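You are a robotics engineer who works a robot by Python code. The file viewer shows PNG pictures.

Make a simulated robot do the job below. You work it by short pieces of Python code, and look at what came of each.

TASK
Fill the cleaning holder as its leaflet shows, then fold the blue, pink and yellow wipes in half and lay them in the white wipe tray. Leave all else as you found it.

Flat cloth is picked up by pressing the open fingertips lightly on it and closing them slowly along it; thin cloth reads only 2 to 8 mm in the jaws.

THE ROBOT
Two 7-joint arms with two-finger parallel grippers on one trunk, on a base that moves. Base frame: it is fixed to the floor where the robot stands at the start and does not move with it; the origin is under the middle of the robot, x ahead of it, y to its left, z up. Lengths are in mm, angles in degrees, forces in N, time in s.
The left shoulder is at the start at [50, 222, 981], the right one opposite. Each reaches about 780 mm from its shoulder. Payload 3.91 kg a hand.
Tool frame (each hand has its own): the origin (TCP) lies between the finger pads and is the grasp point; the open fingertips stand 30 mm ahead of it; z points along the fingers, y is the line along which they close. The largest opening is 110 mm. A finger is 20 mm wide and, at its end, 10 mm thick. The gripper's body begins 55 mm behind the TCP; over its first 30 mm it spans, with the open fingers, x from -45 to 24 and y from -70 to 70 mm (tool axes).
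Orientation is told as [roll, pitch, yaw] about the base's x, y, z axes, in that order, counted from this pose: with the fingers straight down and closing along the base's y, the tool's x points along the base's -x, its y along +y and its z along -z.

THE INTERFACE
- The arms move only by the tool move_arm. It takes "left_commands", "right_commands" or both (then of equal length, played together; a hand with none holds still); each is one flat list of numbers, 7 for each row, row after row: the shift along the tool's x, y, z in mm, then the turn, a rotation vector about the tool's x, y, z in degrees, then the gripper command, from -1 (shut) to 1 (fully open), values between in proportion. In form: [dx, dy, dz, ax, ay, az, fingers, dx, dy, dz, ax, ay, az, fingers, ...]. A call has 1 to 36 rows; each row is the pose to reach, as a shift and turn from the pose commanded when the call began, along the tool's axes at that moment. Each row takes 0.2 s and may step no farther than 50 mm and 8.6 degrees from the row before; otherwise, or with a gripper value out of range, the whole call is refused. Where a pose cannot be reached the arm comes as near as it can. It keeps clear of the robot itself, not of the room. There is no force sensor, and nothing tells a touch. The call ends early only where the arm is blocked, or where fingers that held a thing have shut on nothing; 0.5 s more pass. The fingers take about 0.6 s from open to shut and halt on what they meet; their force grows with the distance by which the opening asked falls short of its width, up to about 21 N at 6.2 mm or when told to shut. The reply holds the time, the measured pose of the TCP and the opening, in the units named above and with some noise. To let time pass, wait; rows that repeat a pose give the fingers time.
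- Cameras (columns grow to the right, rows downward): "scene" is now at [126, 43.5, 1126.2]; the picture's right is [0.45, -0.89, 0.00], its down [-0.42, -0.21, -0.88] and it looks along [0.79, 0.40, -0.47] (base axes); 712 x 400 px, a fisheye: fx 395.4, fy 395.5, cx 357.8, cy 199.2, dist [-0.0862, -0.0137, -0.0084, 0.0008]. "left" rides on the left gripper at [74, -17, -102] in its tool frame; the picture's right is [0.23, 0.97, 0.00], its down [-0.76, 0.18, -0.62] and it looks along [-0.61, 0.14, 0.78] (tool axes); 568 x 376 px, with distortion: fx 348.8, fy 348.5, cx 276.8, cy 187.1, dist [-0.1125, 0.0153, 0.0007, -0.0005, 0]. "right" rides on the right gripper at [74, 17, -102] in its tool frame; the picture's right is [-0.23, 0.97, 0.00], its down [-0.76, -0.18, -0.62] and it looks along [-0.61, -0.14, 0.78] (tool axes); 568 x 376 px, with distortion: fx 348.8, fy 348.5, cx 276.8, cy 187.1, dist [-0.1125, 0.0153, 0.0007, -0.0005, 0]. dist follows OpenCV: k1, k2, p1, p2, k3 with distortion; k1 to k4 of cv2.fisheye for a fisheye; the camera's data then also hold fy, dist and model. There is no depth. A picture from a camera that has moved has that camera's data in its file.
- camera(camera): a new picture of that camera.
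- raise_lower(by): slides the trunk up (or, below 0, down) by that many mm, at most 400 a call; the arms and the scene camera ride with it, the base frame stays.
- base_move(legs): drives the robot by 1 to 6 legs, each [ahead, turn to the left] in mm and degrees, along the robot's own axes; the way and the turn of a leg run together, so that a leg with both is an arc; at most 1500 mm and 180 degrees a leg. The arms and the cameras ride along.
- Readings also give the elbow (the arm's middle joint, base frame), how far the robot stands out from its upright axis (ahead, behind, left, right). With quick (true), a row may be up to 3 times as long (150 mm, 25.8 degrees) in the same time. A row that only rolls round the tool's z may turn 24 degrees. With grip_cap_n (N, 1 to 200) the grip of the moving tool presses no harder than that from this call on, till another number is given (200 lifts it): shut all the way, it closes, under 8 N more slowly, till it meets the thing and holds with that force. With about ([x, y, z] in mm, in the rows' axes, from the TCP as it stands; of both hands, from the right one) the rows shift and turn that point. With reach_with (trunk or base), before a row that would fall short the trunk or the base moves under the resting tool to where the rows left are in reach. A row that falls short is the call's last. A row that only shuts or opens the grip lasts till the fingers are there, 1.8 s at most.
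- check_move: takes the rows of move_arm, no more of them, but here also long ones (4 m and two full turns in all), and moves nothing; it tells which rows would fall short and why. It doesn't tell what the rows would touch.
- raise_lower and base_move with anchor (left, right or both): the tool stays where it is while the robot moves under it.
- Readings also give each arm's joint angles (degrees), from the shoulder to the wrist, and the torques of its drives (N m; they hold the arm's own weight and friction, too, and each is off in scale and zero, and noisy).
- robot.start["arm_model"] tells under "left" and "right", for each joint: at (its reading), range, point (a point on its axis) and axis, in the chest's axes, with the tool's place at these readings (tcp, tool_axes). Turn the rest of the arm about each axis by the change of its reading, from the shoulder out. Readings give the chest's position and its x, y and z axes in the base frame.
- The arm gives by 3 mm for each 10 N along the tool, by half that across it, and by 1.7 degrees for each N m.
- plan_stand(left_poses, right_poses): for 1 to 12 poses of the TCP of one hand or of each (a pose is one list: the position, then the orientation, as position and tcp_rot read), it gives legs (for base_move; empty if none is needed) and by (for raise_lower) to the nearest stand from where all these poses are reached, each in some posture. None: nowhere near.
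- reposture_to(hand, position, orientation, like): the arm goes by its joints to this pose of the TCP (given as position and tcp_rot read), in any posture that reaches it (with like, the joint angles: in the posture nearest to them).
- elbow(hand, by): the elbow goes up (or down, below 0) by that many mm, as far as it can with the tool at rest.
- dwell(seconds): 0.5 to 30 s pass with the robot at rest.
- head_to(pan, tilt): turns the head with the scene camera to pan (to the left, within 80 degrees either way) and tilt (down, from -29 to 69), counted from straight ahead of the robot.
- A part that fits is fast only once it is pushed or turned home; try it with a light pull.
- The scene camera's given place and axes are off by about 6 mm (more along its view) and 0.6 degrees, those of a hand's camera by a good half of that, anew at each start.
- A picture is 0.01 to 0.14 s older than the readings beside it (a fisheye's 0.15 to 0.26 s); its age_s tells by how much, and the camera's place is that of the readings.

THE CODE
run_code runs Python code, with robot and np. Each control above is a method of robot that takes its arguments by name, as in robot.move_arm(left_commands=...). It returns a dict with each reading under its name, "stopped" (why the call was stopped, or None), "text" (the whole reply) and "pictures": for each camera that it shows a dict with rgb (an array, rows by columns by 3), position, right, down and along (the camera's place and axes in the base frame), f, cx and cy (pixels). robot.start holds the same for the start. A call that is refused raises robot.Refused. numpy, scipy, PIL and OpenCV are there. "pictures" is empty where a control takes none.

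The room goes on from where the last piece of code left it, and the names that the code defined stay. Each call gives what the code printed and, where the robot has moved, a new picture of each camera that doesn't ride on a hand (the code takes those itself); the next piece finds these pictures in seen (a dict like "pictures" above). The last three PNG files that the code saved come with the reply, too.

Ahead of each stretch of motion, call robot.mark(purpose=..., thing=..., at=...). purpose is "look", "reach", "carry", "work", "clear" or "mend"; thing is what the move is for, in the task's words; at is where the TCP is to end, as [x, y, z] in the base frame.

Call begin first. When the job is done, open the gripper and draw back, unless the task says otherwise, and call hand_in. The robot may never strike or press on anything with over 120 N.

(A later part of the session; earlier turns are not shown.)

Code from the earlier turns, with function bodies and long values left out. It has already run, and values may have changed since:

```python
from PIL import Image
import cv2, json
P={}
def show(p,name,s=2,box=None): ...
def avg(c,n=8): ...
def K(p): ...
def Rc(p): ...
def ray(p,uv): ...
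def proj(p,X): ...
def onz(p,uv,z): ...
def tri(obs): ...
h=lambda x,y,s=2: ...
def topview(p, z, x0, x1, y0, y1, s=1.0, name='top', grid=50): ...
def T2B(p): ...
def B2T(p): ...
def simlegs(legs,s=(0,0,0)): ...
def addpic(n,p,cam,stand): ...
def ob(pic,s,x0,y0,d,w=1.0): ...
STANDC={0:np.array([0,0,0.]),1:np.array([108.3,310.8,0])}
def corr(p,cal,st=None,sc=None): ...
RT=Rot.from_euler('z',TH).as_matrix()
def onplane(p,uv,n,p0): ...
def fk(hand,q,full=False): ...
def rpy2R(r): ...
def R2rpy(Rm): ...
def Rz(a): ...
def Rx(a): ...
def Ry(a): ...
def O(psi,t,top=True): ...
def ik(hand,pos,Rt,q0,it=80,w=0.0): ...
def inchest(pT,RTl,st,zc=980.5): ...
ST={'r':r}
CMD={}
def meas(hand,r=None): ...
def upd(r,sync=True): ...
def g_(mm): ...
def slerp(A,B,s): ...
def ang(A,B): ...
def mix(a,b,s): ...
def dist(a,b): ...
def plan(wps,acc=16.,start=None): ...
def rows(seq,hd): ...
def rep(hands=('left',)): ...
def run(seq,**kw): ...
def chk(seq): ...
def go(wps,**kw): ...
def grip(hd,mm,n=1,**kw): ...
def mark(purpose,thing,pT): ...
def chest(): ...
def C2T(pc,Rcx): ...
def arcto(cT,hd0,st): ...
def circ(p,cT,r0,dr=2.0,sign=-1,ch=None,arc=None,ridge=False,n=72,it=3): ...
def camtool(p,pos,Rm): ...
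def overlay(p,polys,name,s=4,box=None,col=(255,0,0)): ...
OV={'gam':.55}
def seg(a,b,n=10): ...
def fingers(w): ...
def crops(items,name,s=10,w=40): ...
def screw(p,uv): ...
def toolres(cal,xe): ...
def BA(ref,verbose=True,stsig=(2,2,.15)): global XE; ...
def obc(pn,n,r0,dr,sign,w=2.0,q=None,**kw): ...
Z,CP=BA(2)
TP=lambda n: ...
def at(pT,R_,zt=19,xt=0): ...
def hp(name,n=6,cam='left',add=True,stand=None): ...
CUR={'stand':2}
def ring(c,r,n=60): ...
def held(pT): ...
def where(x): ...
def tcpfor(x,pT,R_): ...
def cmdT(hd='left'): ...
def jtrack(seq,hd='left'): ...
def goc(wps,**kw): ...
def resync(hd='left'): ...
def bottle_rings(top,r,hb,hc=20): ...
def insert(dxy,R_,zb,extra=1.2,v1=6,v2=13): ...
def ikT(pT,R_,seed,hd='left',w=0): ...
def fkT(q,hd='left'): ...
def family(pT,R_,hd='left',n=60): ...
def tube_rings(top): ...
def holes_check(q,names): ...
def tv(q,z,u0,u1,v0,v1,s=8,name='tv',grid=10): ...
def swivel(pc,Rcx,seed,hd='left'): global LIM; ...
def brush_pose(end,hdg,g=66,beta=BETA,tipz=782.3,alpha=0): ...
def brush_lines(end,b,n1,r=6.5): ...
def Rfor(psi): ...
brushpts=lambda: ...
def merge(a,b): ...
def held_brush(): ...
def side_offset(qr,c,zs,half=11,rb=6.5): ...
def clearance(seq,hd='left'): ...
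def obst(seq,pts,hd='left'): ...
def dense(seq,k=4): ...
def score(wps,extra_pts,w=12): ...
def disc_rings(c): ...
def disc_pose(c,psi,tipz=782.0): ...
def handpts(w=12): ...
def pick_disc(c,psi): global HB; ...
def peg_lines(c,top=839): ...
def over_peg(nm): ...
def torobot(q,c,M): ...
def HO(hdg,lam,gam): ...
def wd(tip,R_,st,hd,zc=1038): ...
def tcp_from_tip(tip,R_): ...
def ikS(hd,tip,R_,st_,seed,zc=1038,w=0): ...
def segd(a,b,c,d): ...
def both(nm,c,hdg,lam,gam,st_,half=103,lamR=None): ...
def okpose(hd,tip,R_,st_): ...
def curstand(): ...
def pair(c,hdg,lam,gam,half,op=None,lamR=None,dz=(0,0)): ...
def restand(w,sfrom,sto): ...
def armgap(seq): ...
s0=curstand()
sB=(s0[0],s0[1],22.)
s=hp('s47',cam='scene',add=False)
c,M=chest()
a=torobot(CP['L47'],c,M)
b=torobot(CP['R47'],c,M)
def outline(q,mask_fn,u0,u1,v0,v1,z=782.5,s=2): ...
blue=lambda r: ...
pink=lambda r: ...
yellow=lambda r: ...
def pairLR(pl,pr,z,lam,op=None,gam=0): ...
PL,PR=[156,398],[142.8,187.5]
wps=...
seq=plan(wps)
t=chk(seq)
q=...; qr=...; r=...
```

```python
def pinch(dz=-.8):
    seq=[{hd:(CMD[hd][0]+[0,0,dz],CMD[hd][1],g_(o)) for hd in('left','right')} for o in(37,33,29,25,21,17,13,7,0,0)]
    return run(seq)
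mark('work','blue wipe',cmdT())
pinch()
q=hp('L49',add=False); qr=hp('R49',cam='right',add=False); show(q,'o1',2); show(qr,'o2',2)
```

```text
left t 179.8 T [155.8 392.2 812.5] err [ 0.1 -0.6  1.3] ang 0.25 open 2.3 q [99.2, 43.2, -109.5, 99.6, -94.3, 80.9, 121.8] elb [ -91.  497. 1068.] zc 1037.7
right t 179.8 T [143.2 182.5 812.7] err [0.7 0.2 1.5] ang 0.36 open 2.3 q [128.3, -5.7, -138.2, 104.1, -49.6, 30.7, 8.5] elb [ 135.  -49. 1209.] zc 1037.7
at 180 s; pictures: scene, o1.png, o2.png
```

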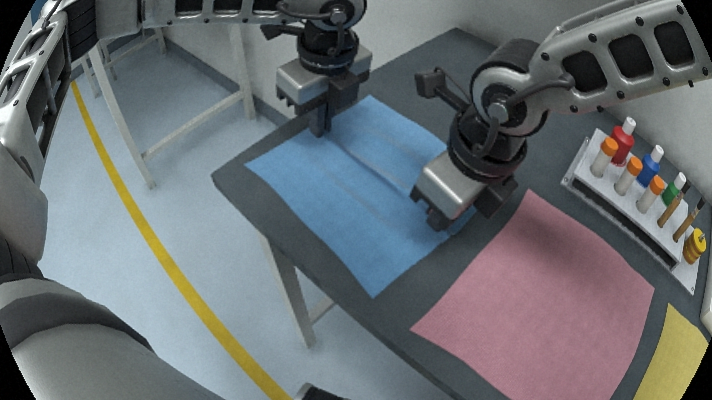

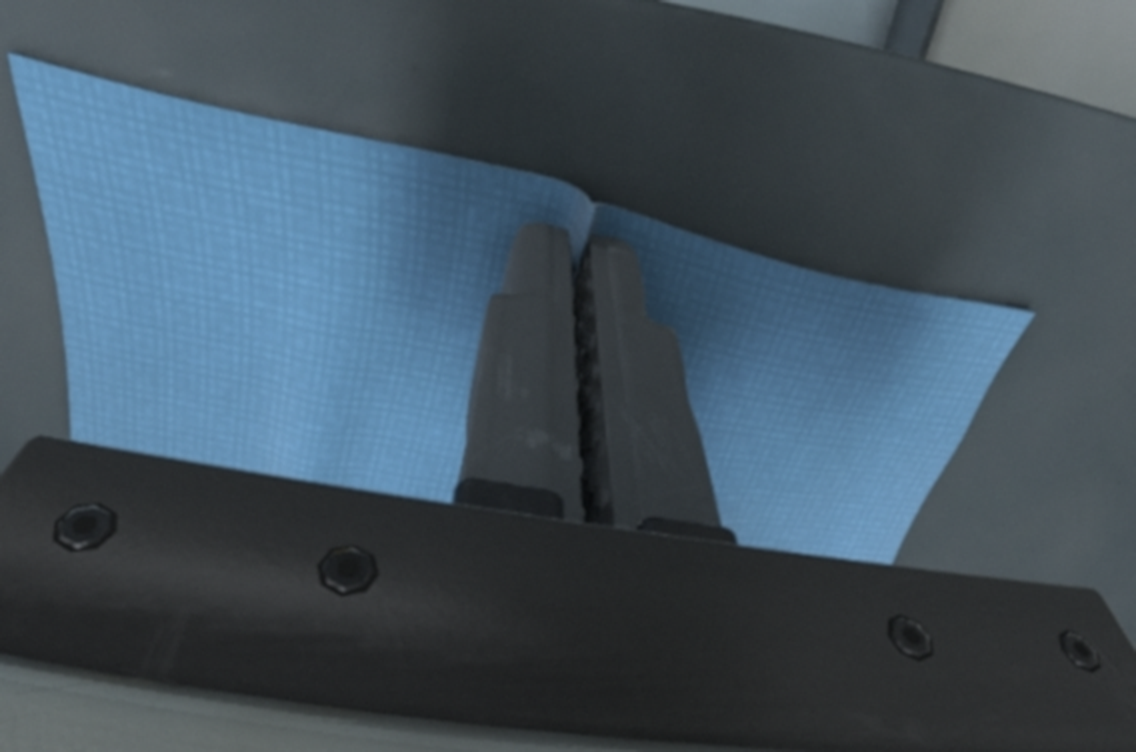

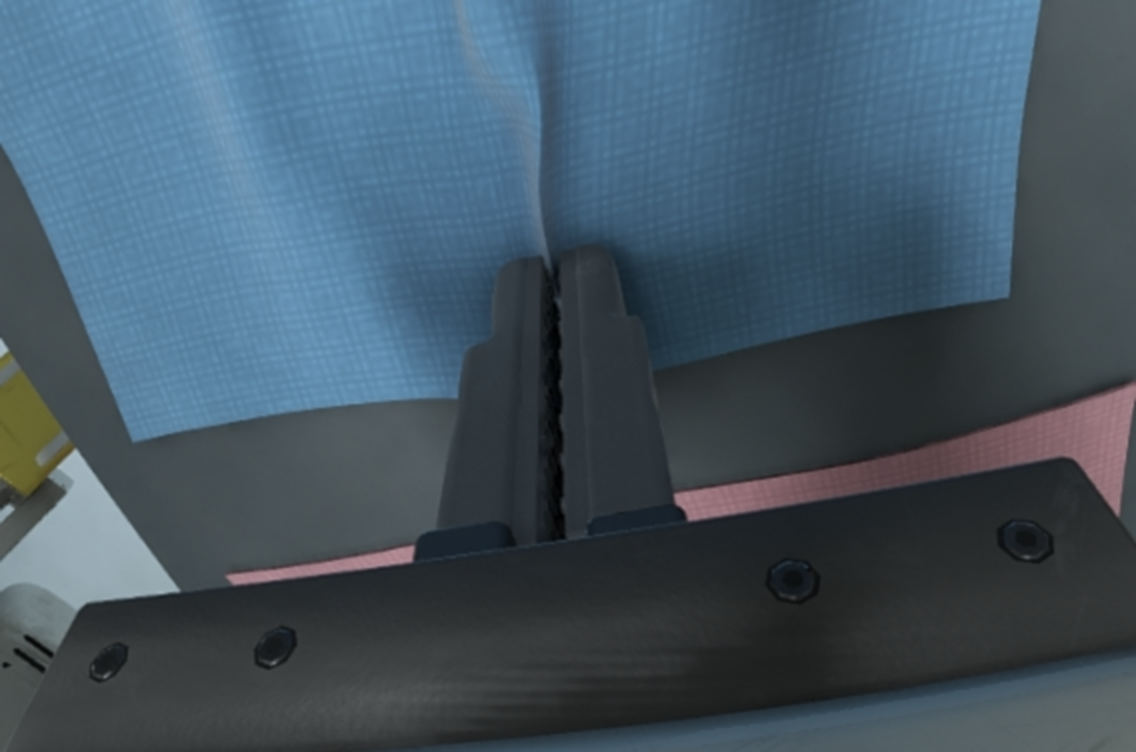

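```python
q=CP['L49']; qr=CP['R49']
print('left: near corner',B2T(onz(q,h(8,53),782.5)),'near edge',B2T(onz(q,h(66,400),782.5)),'far corner',B2T(onz(q,h(1035,312),782.5)),'far edge',B2T(onz(q,h(905,540),782.5)))
print('right: near corner',B2T(onz(qr,h(133,442),782.5)),'near edge',B2T(onz(qr,h(10,170),782.5)),'far corner',B2T(onz(qr,h(1009,297),782.5)),'far edge',B2T(onz(qr,h(1030,60),782.5)))
q=CP['L48']; qr=CP['R48']
print('before: far L',B2T(onz(q,h(1087,310),782.5)),'near R',B2T(onz(qr,h(122,453),782.5)),'far R',B2T(onz(qr,h(1105,270),782.5)))
s=hp('s49',cam='scene',add=False); tv(s,782.5,-20,320,120,470,2.5,'tv1',20)
tv(CP['R49'],782.5,0,300,140,330,4,'tv2',20)
```

```text
left: near corner [ 43.18 425.95 782.5 ] near edge [ 43.85 348.34 782.5 ] far corner [268.91 404.06 782.5 ] far edge [265.15 332.11 782.5 ]
right: near corner [ 21.37 178.03 782.5 ] near edge [ 32.85 250.37 782.5 ] far corner [240.81 158.49 782.5 ] far edge [246.32 209.53 782.5 ]
before: far L [282.49 407.2  782.5 ] near R [ 14.28 175.64 782.5 ] far R [262.38 159.54 782.5 ]
at 180 s; pictures: tv1.png, tv2.png
```

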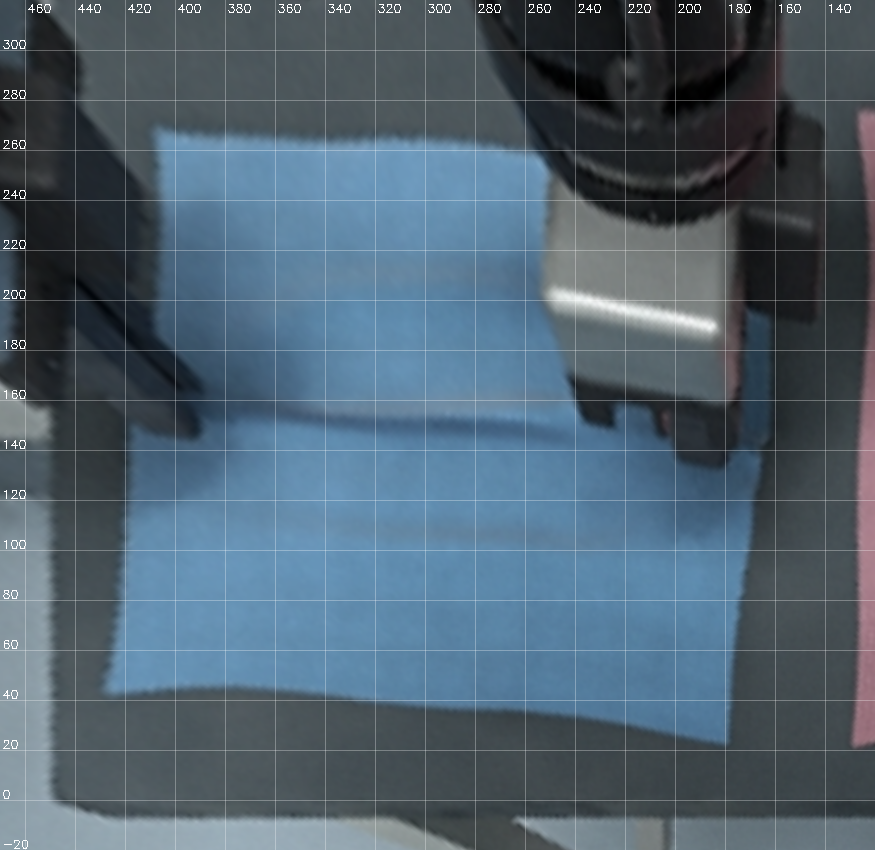

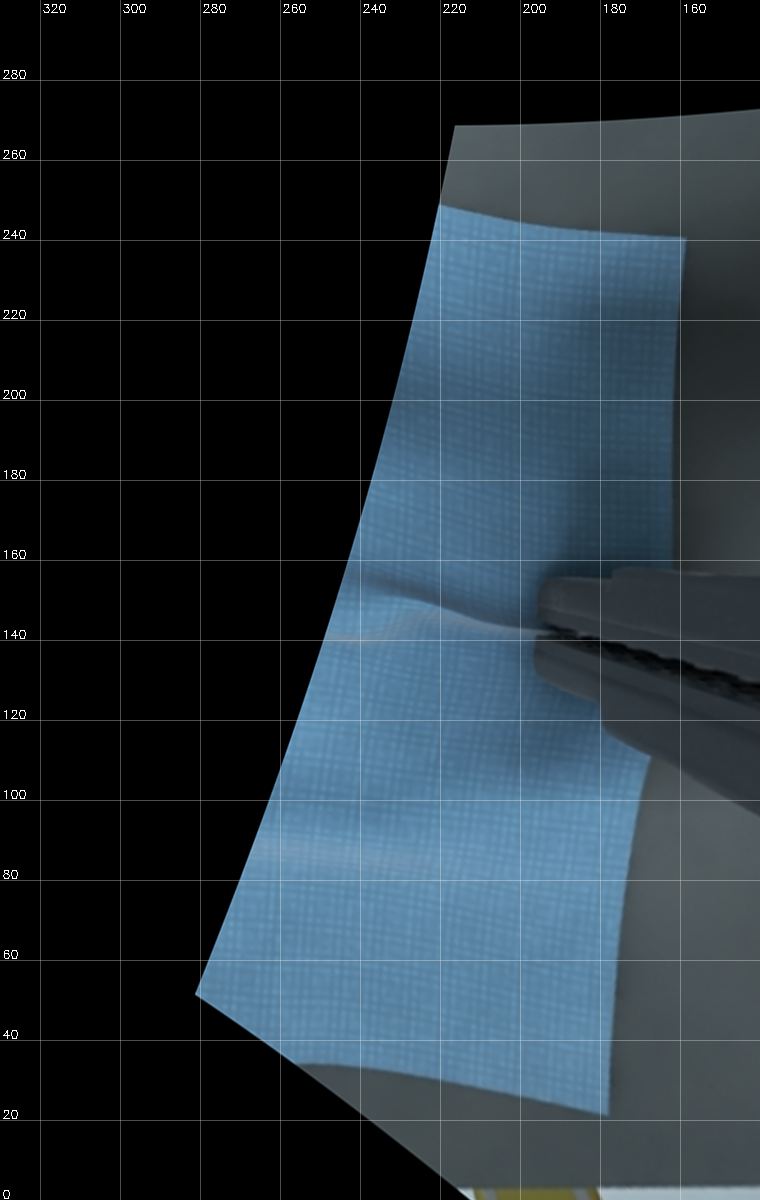

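```python
def rollerr(hd):
    p_,R_=meas(hd); y=R_[:,1]; return np.degrees(np.arcsin(y[2]))   # >0: the +y finger stands higher
for hd in('left','right'): print(hd,'roll',rollerr(hd),'y axis',(RT.T@meas(hd)[1][:,1]).round(2))
mark('mend','blue wipe',cmdT('right'))
run([{'right':(CMD['right'][0],CMD['right'][1],g_(o))} for o in(13,18,23,28,33,38,42)])
print('roll',rollerr('right'))
qr=hp('R50',cam='right',add=False); show(qr,'o2',2); tv(qr,782.5,0,300,140,330,4,'tv2',20)
s=hp('s50',cam='scene',add=False); tv(s,782.5,-20,320,120,470,2.5,'tv1',20)
```

```text
left roll 0.19696153854132714 y axis [ 1.   -0.06  0.  ]
right roll 0.29525864008345165 y axis [ 1.   -0.06  0.01]
right t 181.6 T [142.6 182.1 812.7] err [ 0.1 -0.2  1.5] ang 0.27 open 41.6 q [128.3, -5.7, -138.1, 104.0, -49.5, 31.0, 8.4] elb [ 135.  -49. 1209.] zc 1037.7
roll 0.19702185340384146
at 182 s; pictures: scene, o2.png, tv2.png, tv1.png
```

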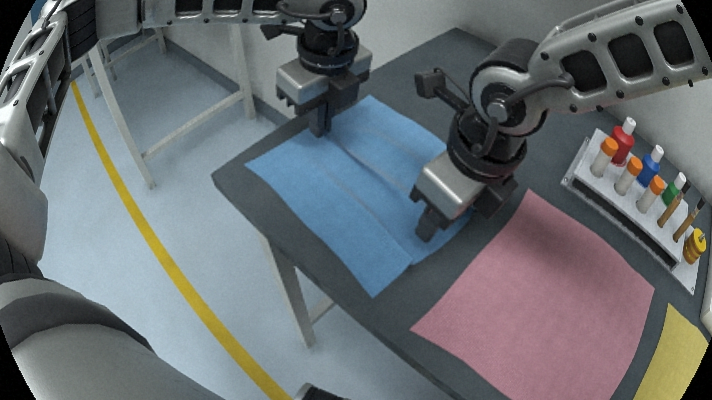

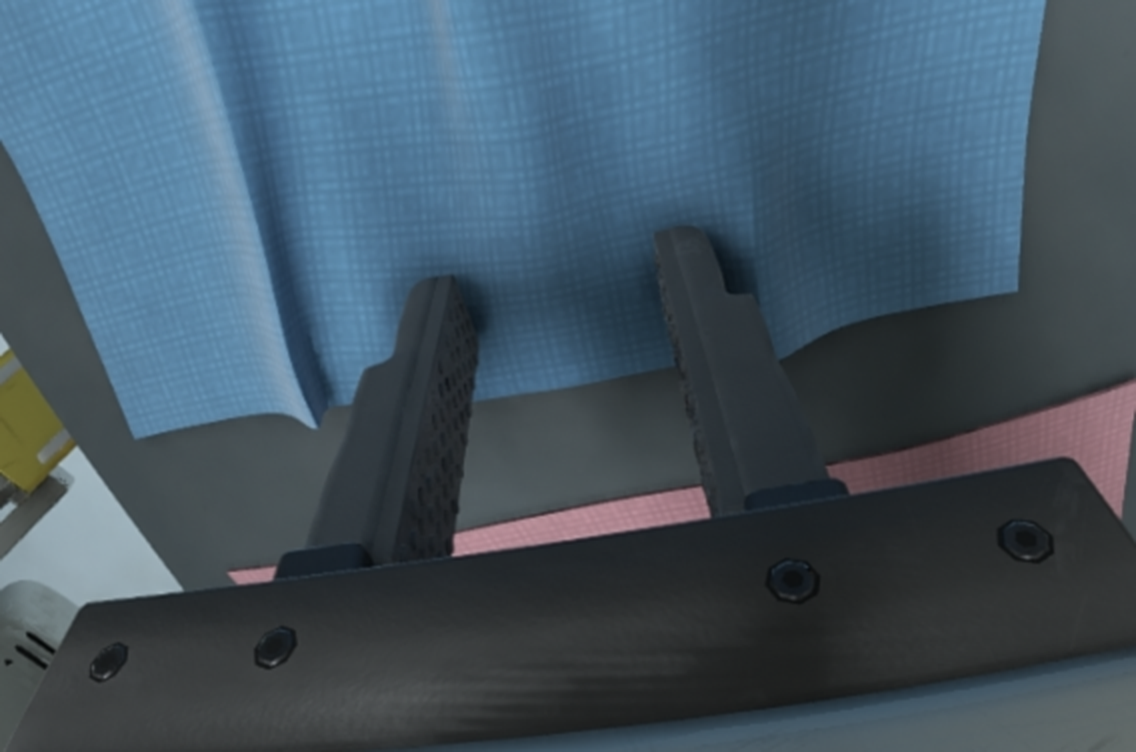

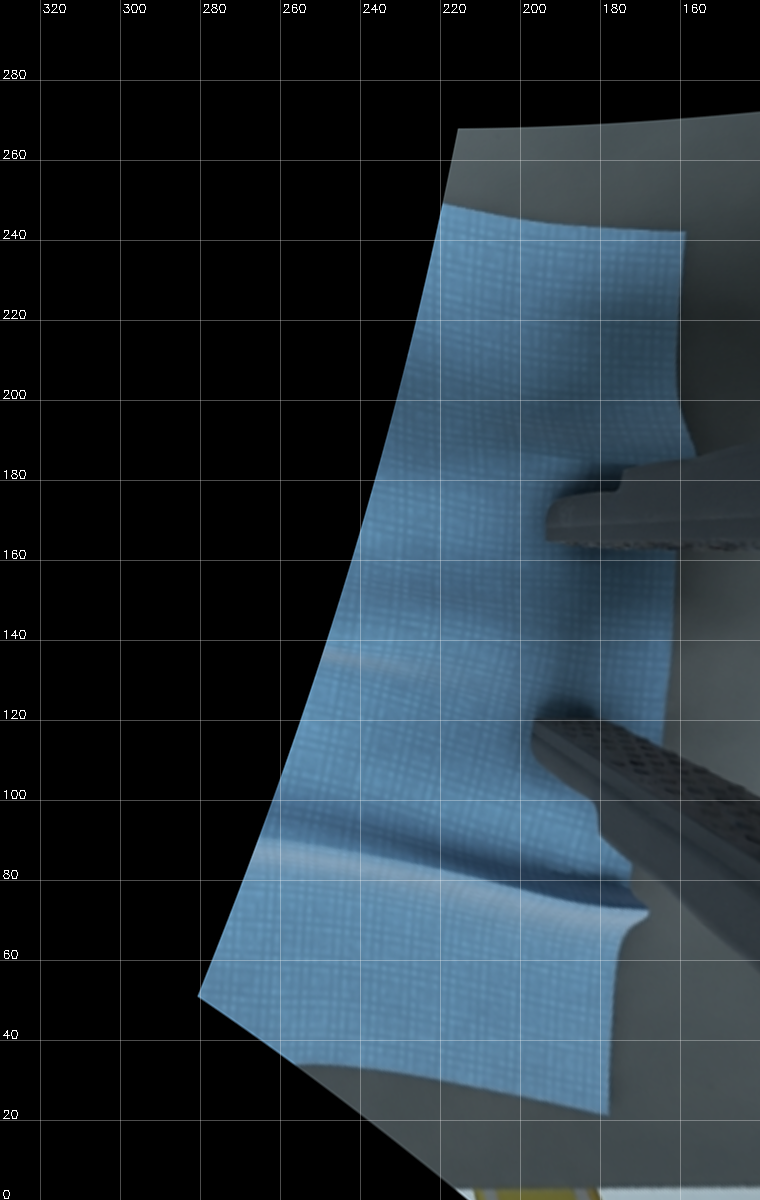

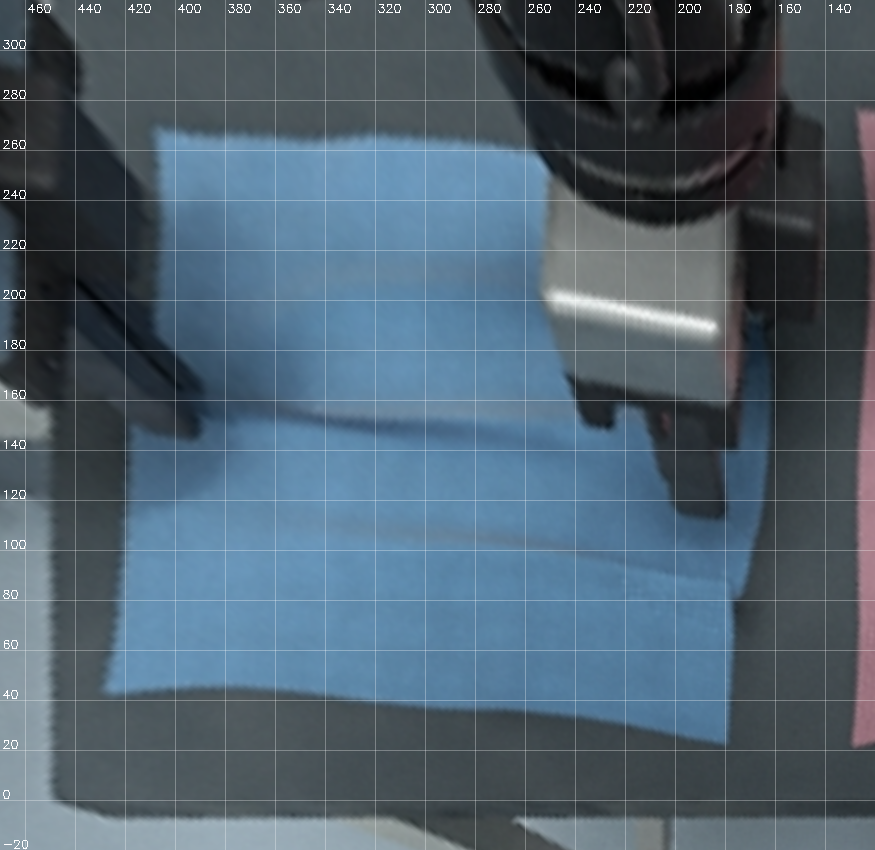

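```python
rep(['left','right'])
```

```text
left t 181.6 T [155.7 392.2 812.5] err [-0.  -0.6  1.3] ang 0.33 open 2.3 q [99.2, 43.2, -109.5, 99.6, -94.3, 80.9, 121.8] elb [ -91.  497. 1068.] zc 1037.7
right t 181.6 T [142.6 182.1 812.7] err [ 0.1 -0.2  1.5] ang 0.27 open 41.6 q [128.3, -5.7, -138.1, 104.0, -49.5, 31.0, 8.4] elb [ 135.  -49. 1209.] zc 1037.7
at 182 s; pictures: none, as the robot has not moved
```

```python
qr=hp('c0r',cam='right'); qs=hp('c0s',cam='scene')
Image.fromarray(cv2.resize(qr['rgb'],None,fx=2,fy=2,interpolation=cv2.INTER_CUBIC)).save('a.png')
Image.fromarray(cv2.resize(qs['rgb'],None,fx=2,fy=2,interpolation=cv2.INTER_CUBIC)).save('b.png')
tv(qr,783,0,300,130,330,4,'c',20);
```

```text
at 182 s; pictures: a.png, b.png, c.png
```

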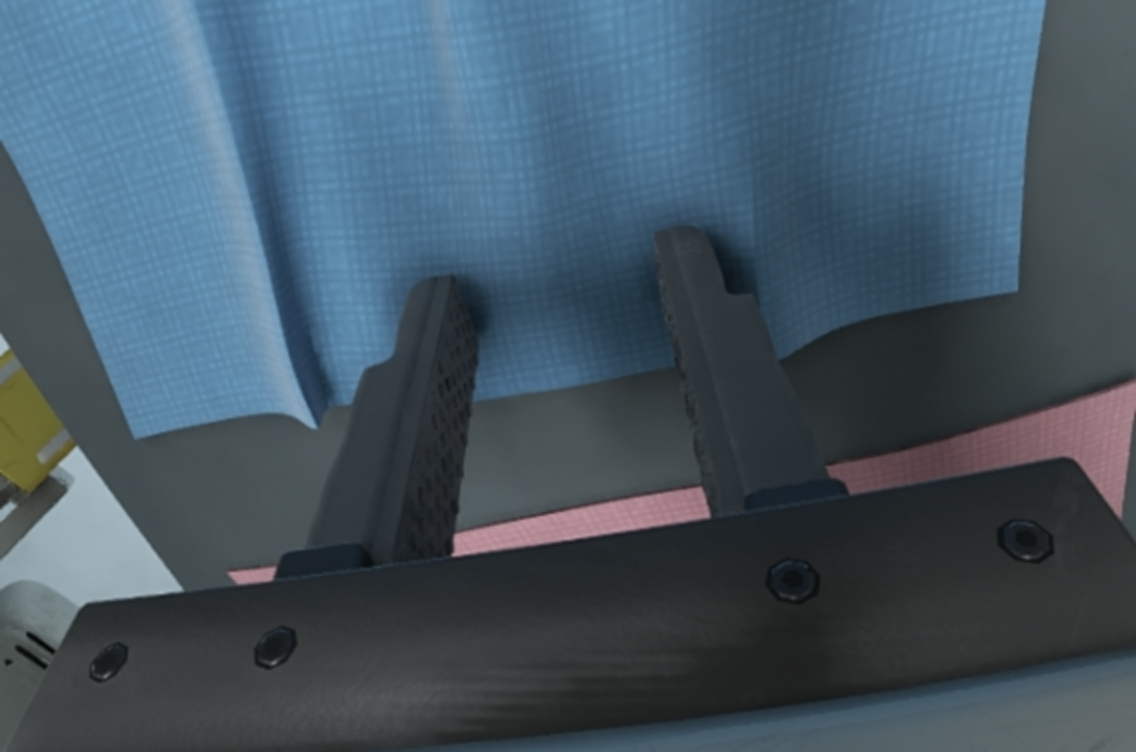

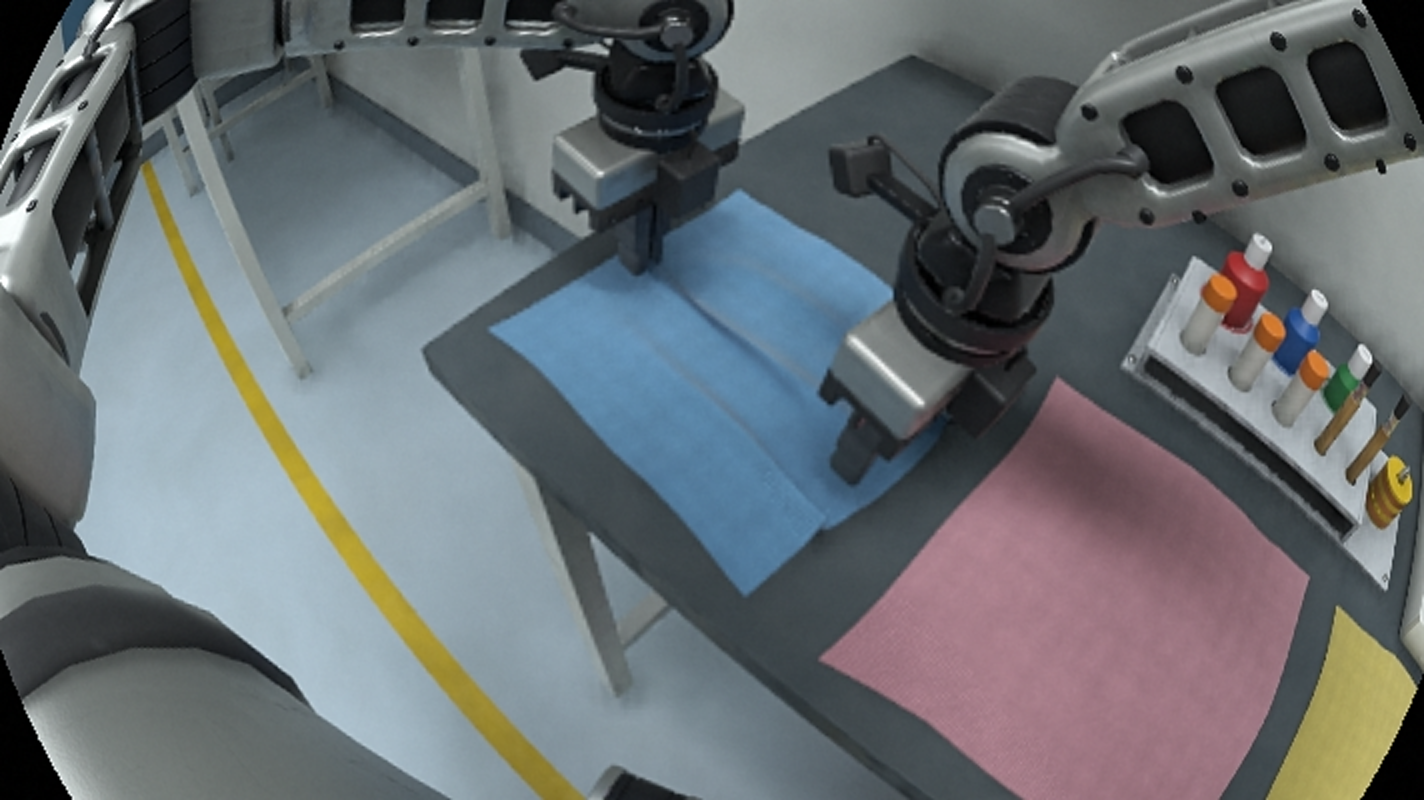

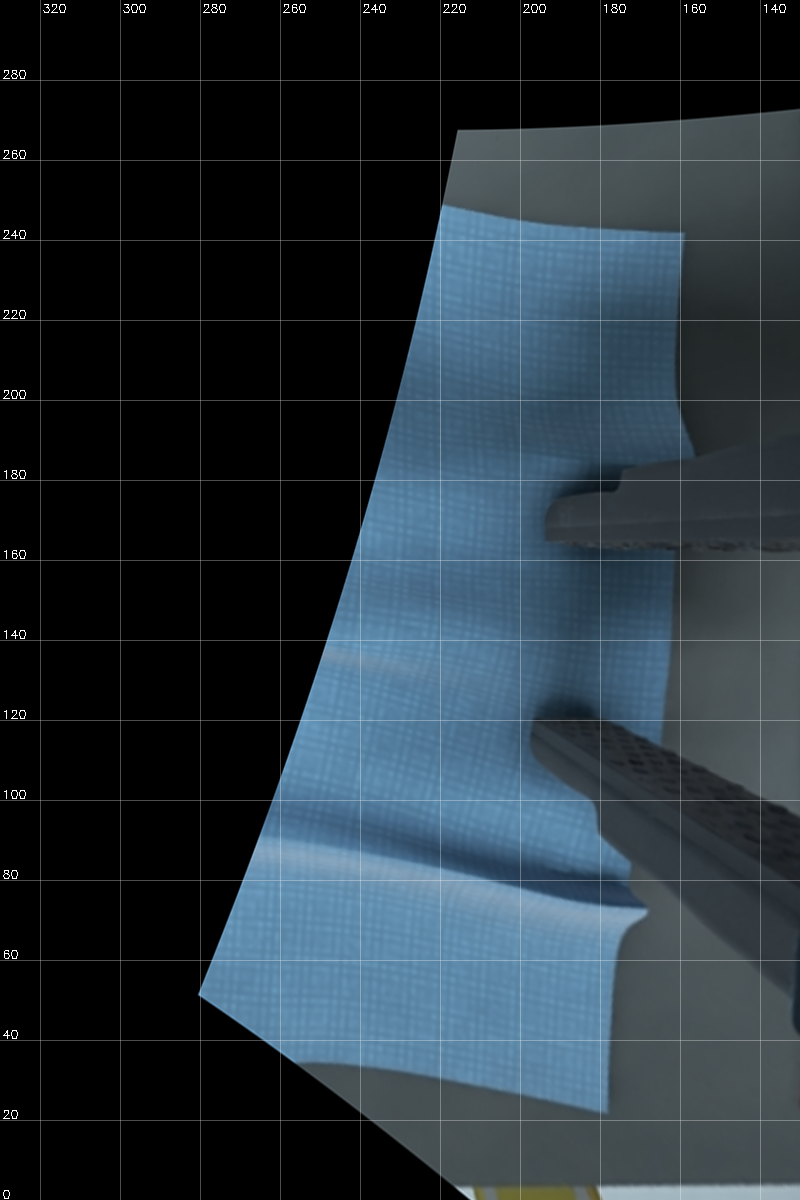

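```python
qr=hp('c0r',n=16,cam='right')
raw=tv(qr,783,10,260,150,270,5,None,0).astype(np.float32)
g=raw.mean(2); hpf=(g-cv2.GaussianBlur(g,(0,0),12))/cv2.GaussianBlur(g,(0,0),12)
im=np.clip(128+hpf*1500,0,255).astype(np.uint8)
Image.fromarray(np.rot90(im,-1)).save('a.png')
print(qr['position'] if 'position' in qr else qr.keys(), B2T(qr['position']))
print(list(P.keys())[-25:])
Image.fromarray(cv2.resize(qs['rgb'][190:310,350:490],None,fx=8,fy=8,interpolation=cv2.INTER_CUBIC)).save('b.png')
```

```text
code90:4: RuntimeWarning: invalid value encountered in divide
  g=raw.mean(2); hpf=(g-cv2.GaussianBlur(g,(0,0),12))/cv2.GaussianBlur(g,(0,0),12)
code90:5: RuntimeWarning: invalid value encountered in cast
  im=np.clip(128+hpf*1500,0,255).astype(np.uint8)
[528.67 493.19 926.44] [162.3  240.48 926.44]
['tmp', 'L38', 'R38', 'L39', 'R39', 'L40', 'L41', 'R42', 'L43', 'L44', 'R45', 's45', 's46', 's47', 'L47', 'R47', 'L48', 'R48', 'L49', 'R49', 's49', 'R50', 's50', 'c0r', 'c0s']
at 182 s; pictures: a.png, b.png
```

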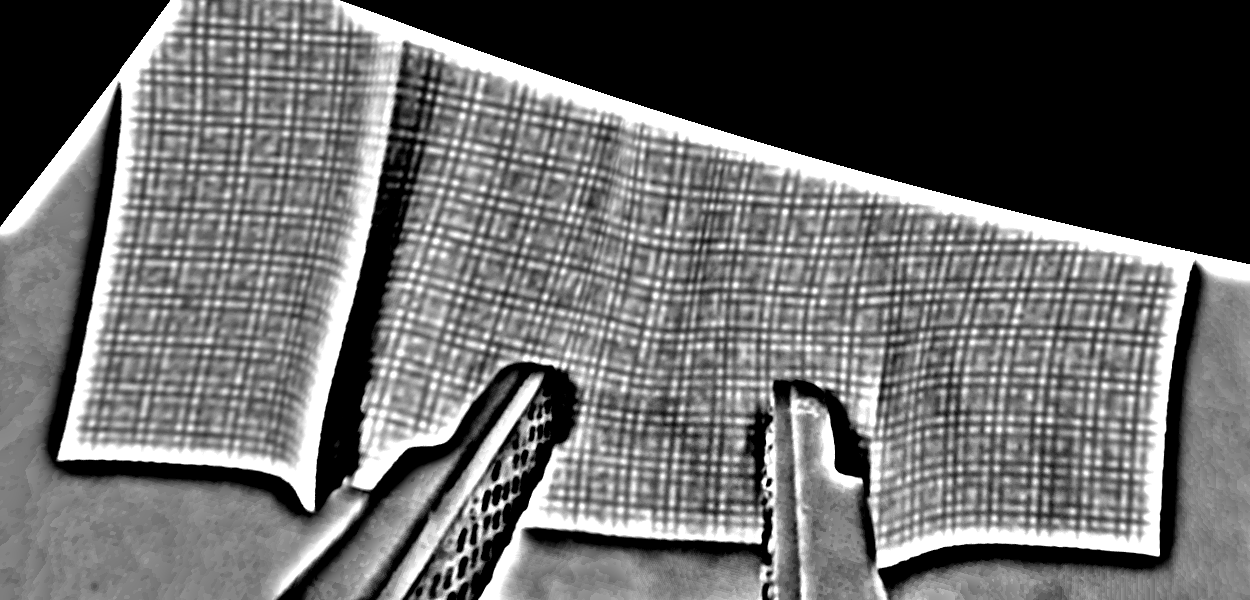

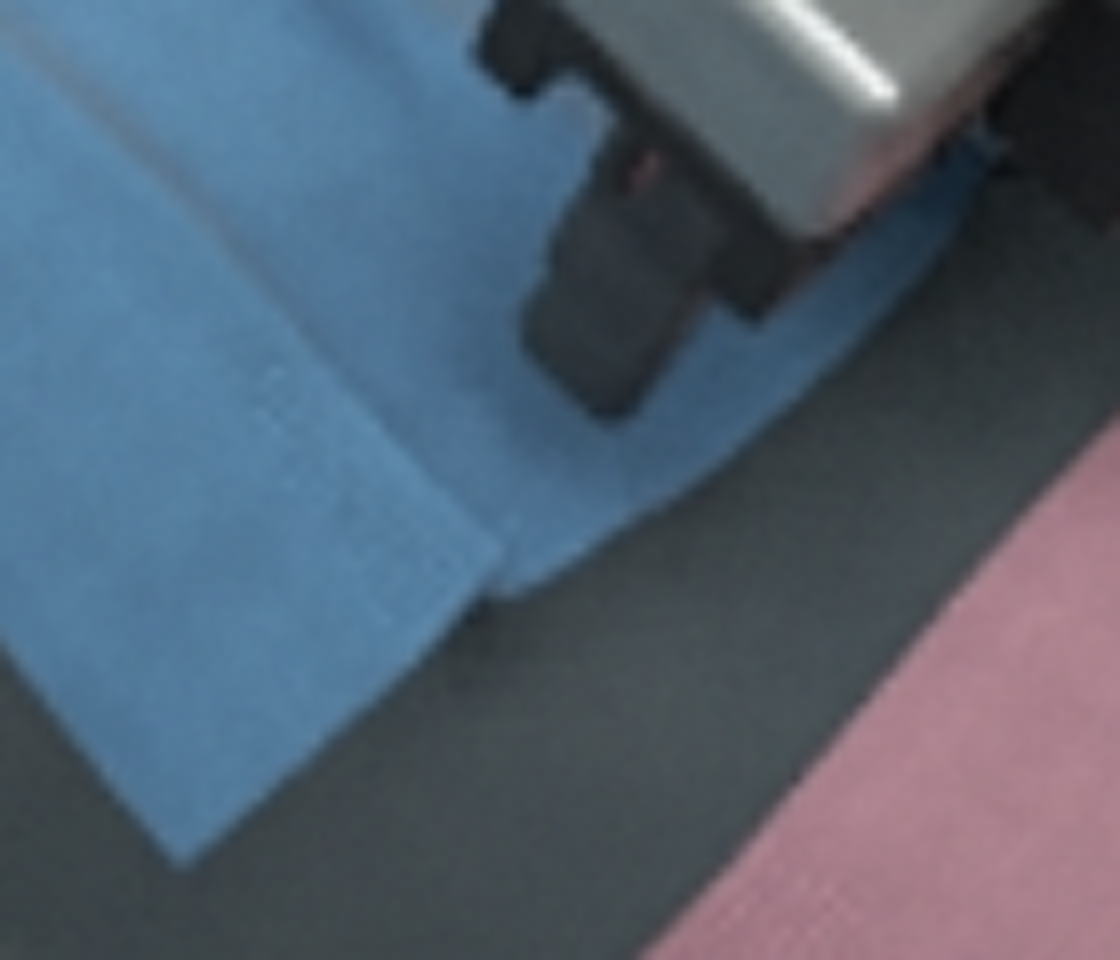

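```python
def weave(q,u0,u1,v0,v1,s=10,z=783):
    raw=tv(q,z,u0,u1,v0,v1,s,None,0).astype(np.float32)+1
    g=raw.mean(2); b=cv2.GaussianBlur(g,(0,0),s*1.2); return np.rot90((g-b)/b,-1)   # x: u up, y: v down
def wshow(w,u0,s):
    im=np.clip(128+w*2000,0,255).astype(np.uint8); im=cv2.cvtColor(np.ascontiguousarray(im),cv2.COLOR_GRAY2RGB)
    for u in range(int(np.ceil(u0/10))*10,int(u0+w.shape[1]/s),10):
        x=int((u-u0)*s); cv2.line(im,(x,0),(x,12),(255,0,0),1); cv2.putText(im,str(u),(x+2,22),0,.45,(255,0,0),1)
    return im
w1=weave(qr,20,140,195,240); w2=weave(qr,130,250,195,240)
Image.fromarray(np.vstack([wshow(w1,20,10),wshow(w2,130,10)])).save('a.png')
q48=CP['R48']; w=weave(q48,0,290,150,260,4); Image.fromarray(wshow(w,0,4)).save('b.png')
```

```text
at 182 s; pictures: a.png, b.png
```

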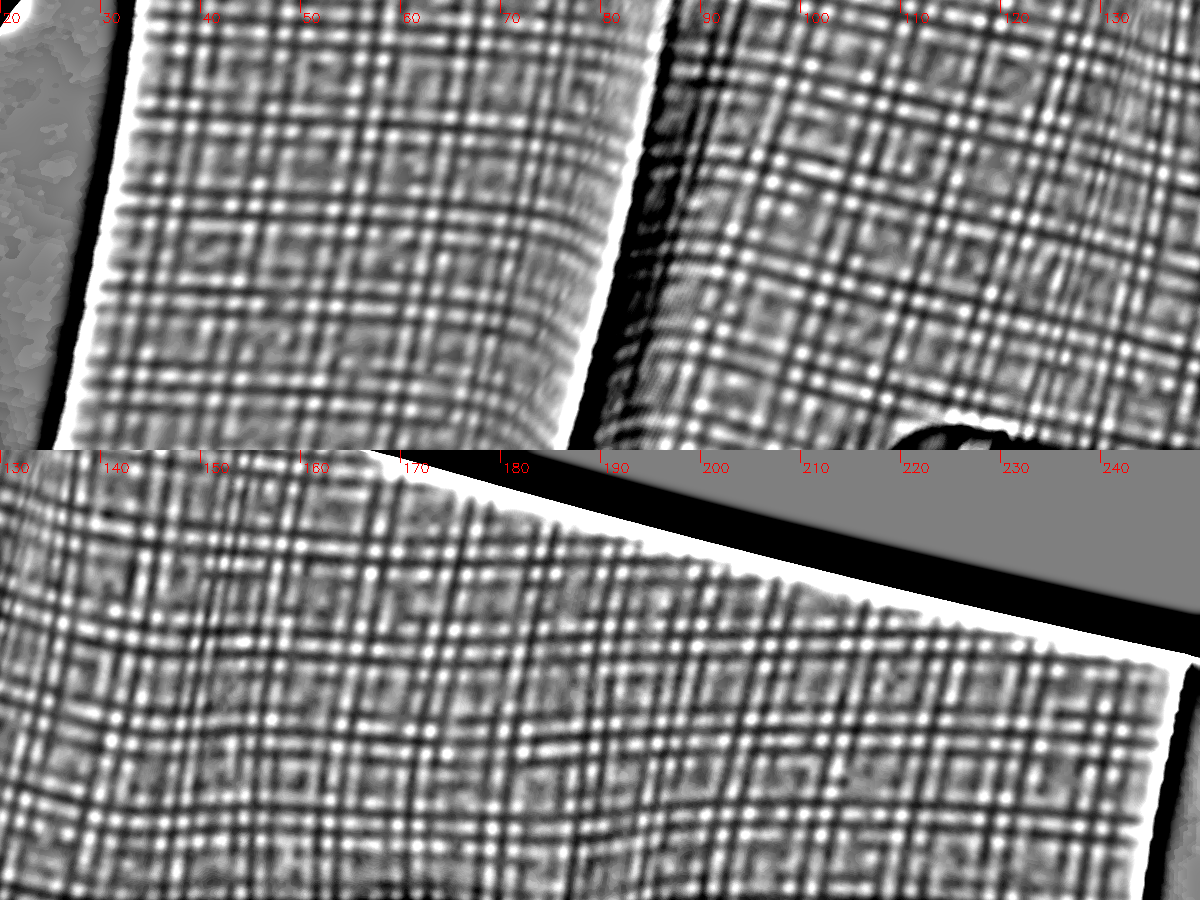

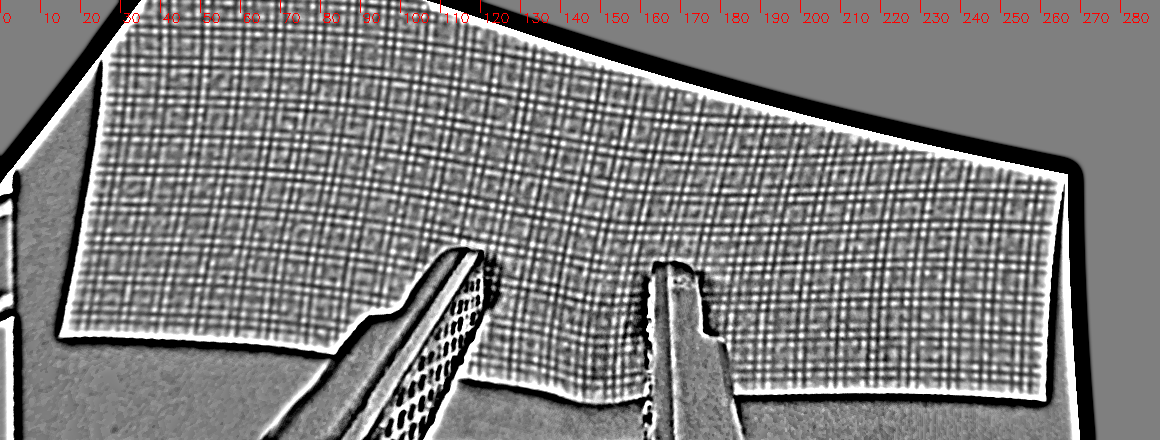

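```python
w2=weave(qr,100,250,158,222,s=10)
Image.fromarray(wshow(w2,100,10)).save('a.png')
w=weave(q48,100,270,158,222,s=9)
Image.fromarray(wshow(w,100,9)).save('b.png')
# period on the flat part
w=weave(q48,25,100,200,215,s=10); pr=w.mean(0)
from scipy.ndimage import rotate
best=[]
for a in np.arange(-12,12,1.):
    ww=rotate(w,a,reshape=False,mode='nearest')[30:-30].mean(0); best.append((ww.std(),a,ww))
s_,a,ww=max(best,key=lambda t:t[0]); ac=np.correlate(ww-ww.mean(),ww-ww.mean(),'full')[len(ww)-1:]
print(a,[(k/10,round(ac[k]/ac[0],2)) for k in range(2,500) if ac[k]>ac[k-1] and ac[k]>ac[k+1] and ac[k]/ac[0]>.25])
```

```text
10.0 [(2.3, np.float32(0.71)), (5.0, np.float32(0.51)), (7.4, np.float32(0.69)), (9.7, np.float32(0.64)), (12.1, np.float32(0.39)), (14.8, np.float32(0.35)), (17.1, np.float32(0.42)), (19.4, np.float32(0.33)), (24.4, np.float32(0.25)), (26.7, np.float32(0.28)), (34.0, np.float32(0.26)), (36.3, np.float32(0.27)), (43.8, np.float32(0.3))]
at 182 s; pictures: a.png, b.png
```

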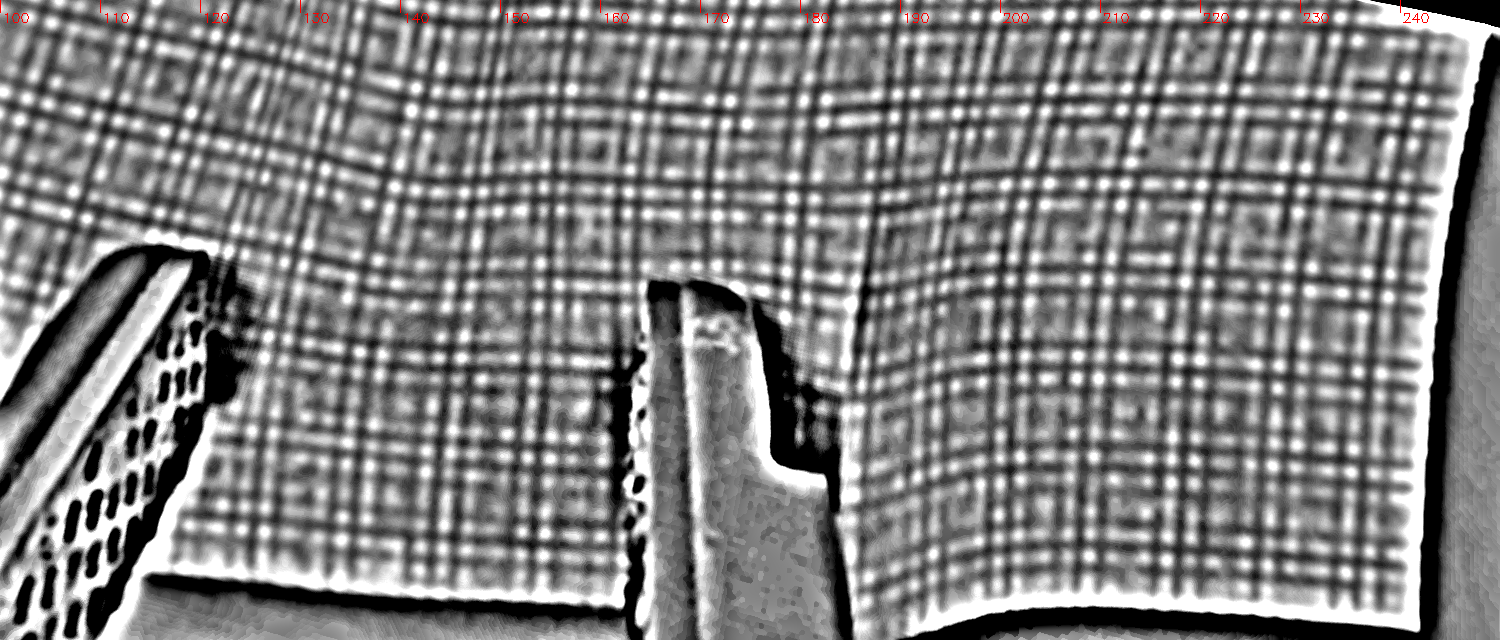

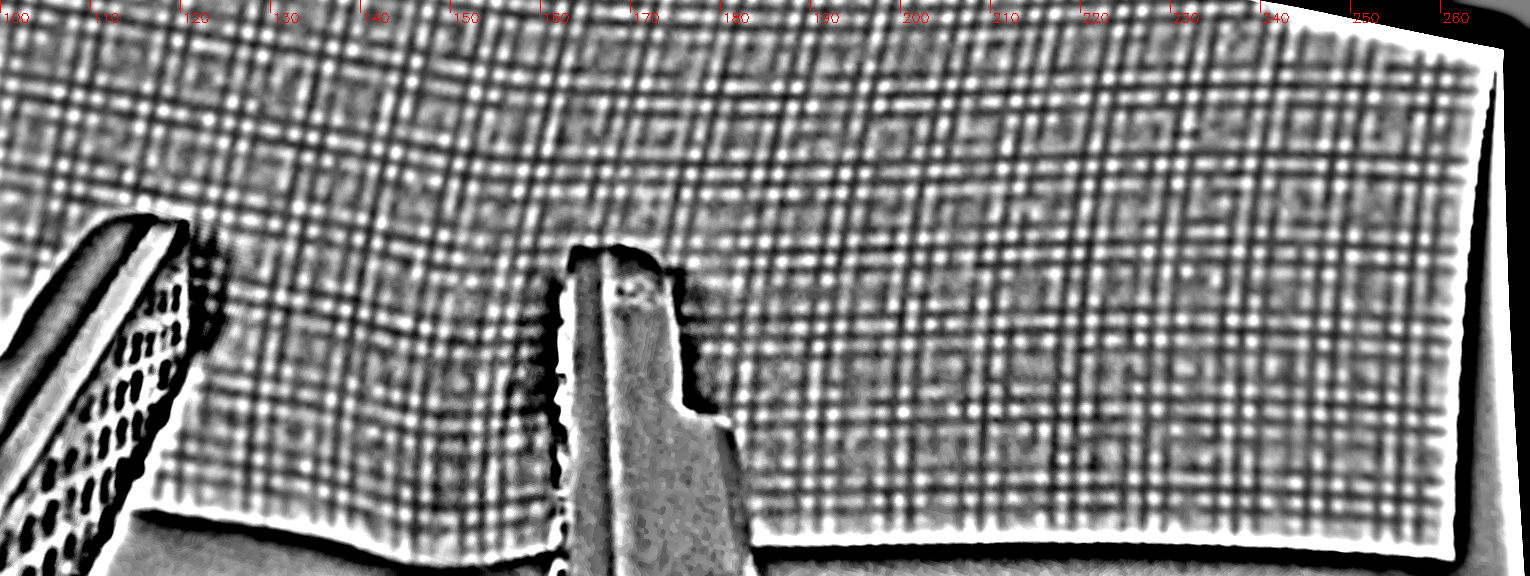

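```python
Rr=HO(86.3,10,0)
PR=[130,188]
mark('mend','blue wipe',tcp_from_tip([*PR,781],Rr))
go([dict(right=(tcp_from_tip([142.8,187.5,792],Rr),Rr,None),v=14,b=4),
    dict(right=(tcp_from_tip([*PR,792],Rr),Rr,None),v=14,b=4),
    dict(right=(tcp_from_tip([*PR,780.2],Rr),Rr,None),v=7)])
print(rollerr('right'))
q1=hp('c1r',n=12,cam='right')
Image.fromarray(wshow(weave(q1,90,250,158,222,s=9),90,9)).save('a.png')
```

```text
right t 182.6 T [129.4 182.5 812.6] err [-0.3 -0.3  2.9] ang 0.1 open 41.9 q [129.5, -7.1, -137.7, 105.8, -49.5, 29.7, 10.8] elb [ 128.  -44. 1213.] zc 1037.8
0.0984807737935891
at 183 s; pictures: scene, a.png
```

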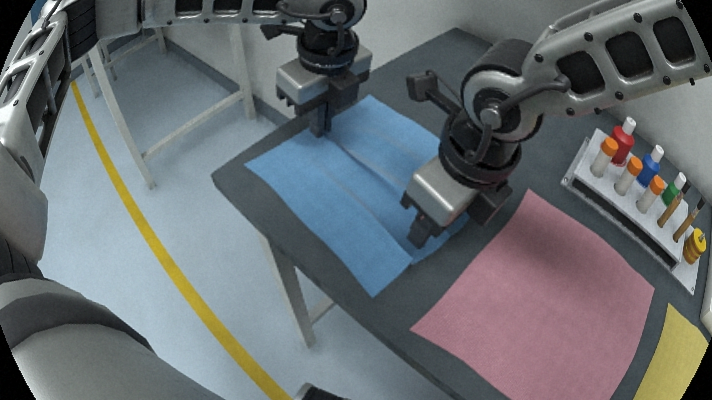

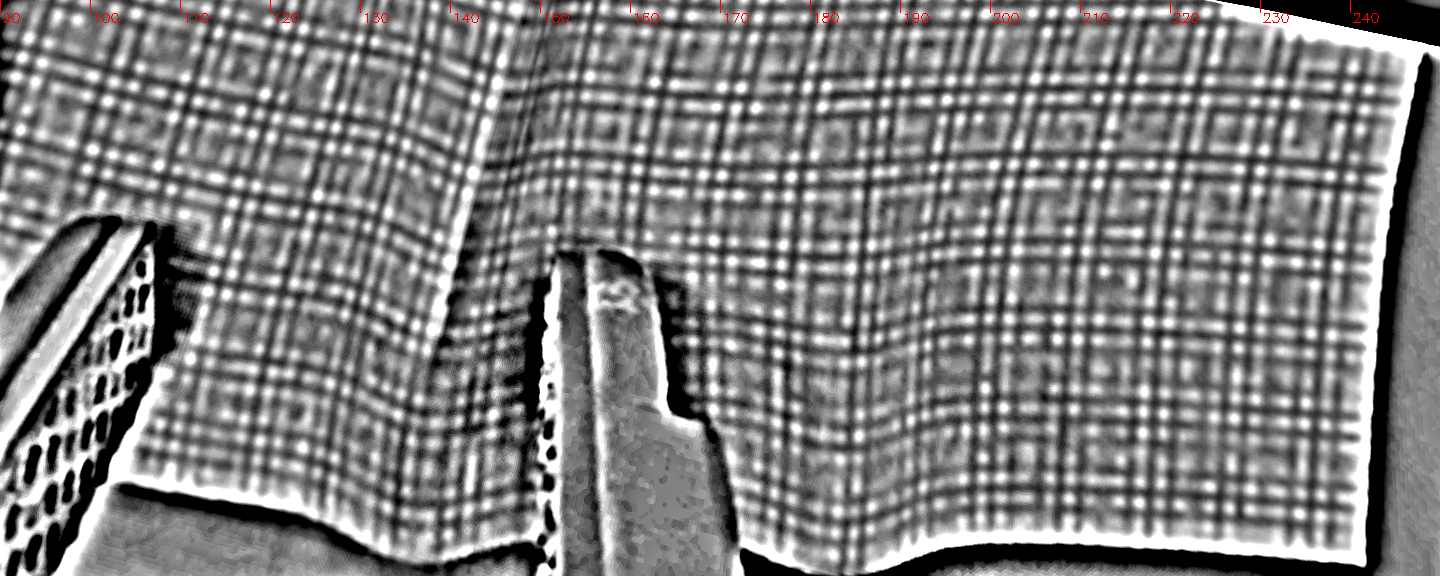

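```python
mark('reach','blue wipe',tcp_from_tip([*PR,781],Rr))
run([{'right':(CMD['right'][0],CMD['right'][1],g_(o))} for o in (37,33,29,25)])
q2=hp('c2r',n=12,cam='right')
Image.fromarray(wshow(weave(q2,90,250,158,222,s=9),90,9)).save('a.png')
tv(q2,783,0,300,130,330,3,'c',20);
```

```text
right t 184.4 T [129.3 183.1 812.6] err [-0.4  0.3  2.9] ang 0.28 open 24.8 q [129.2, -6.9, -137.6, 105.6, -49.4, 29.7, 10.7] elb [ 130.  -45. 1212.] zc 1037.7
at 184 s; pictures: scene, a.png, c.png
```

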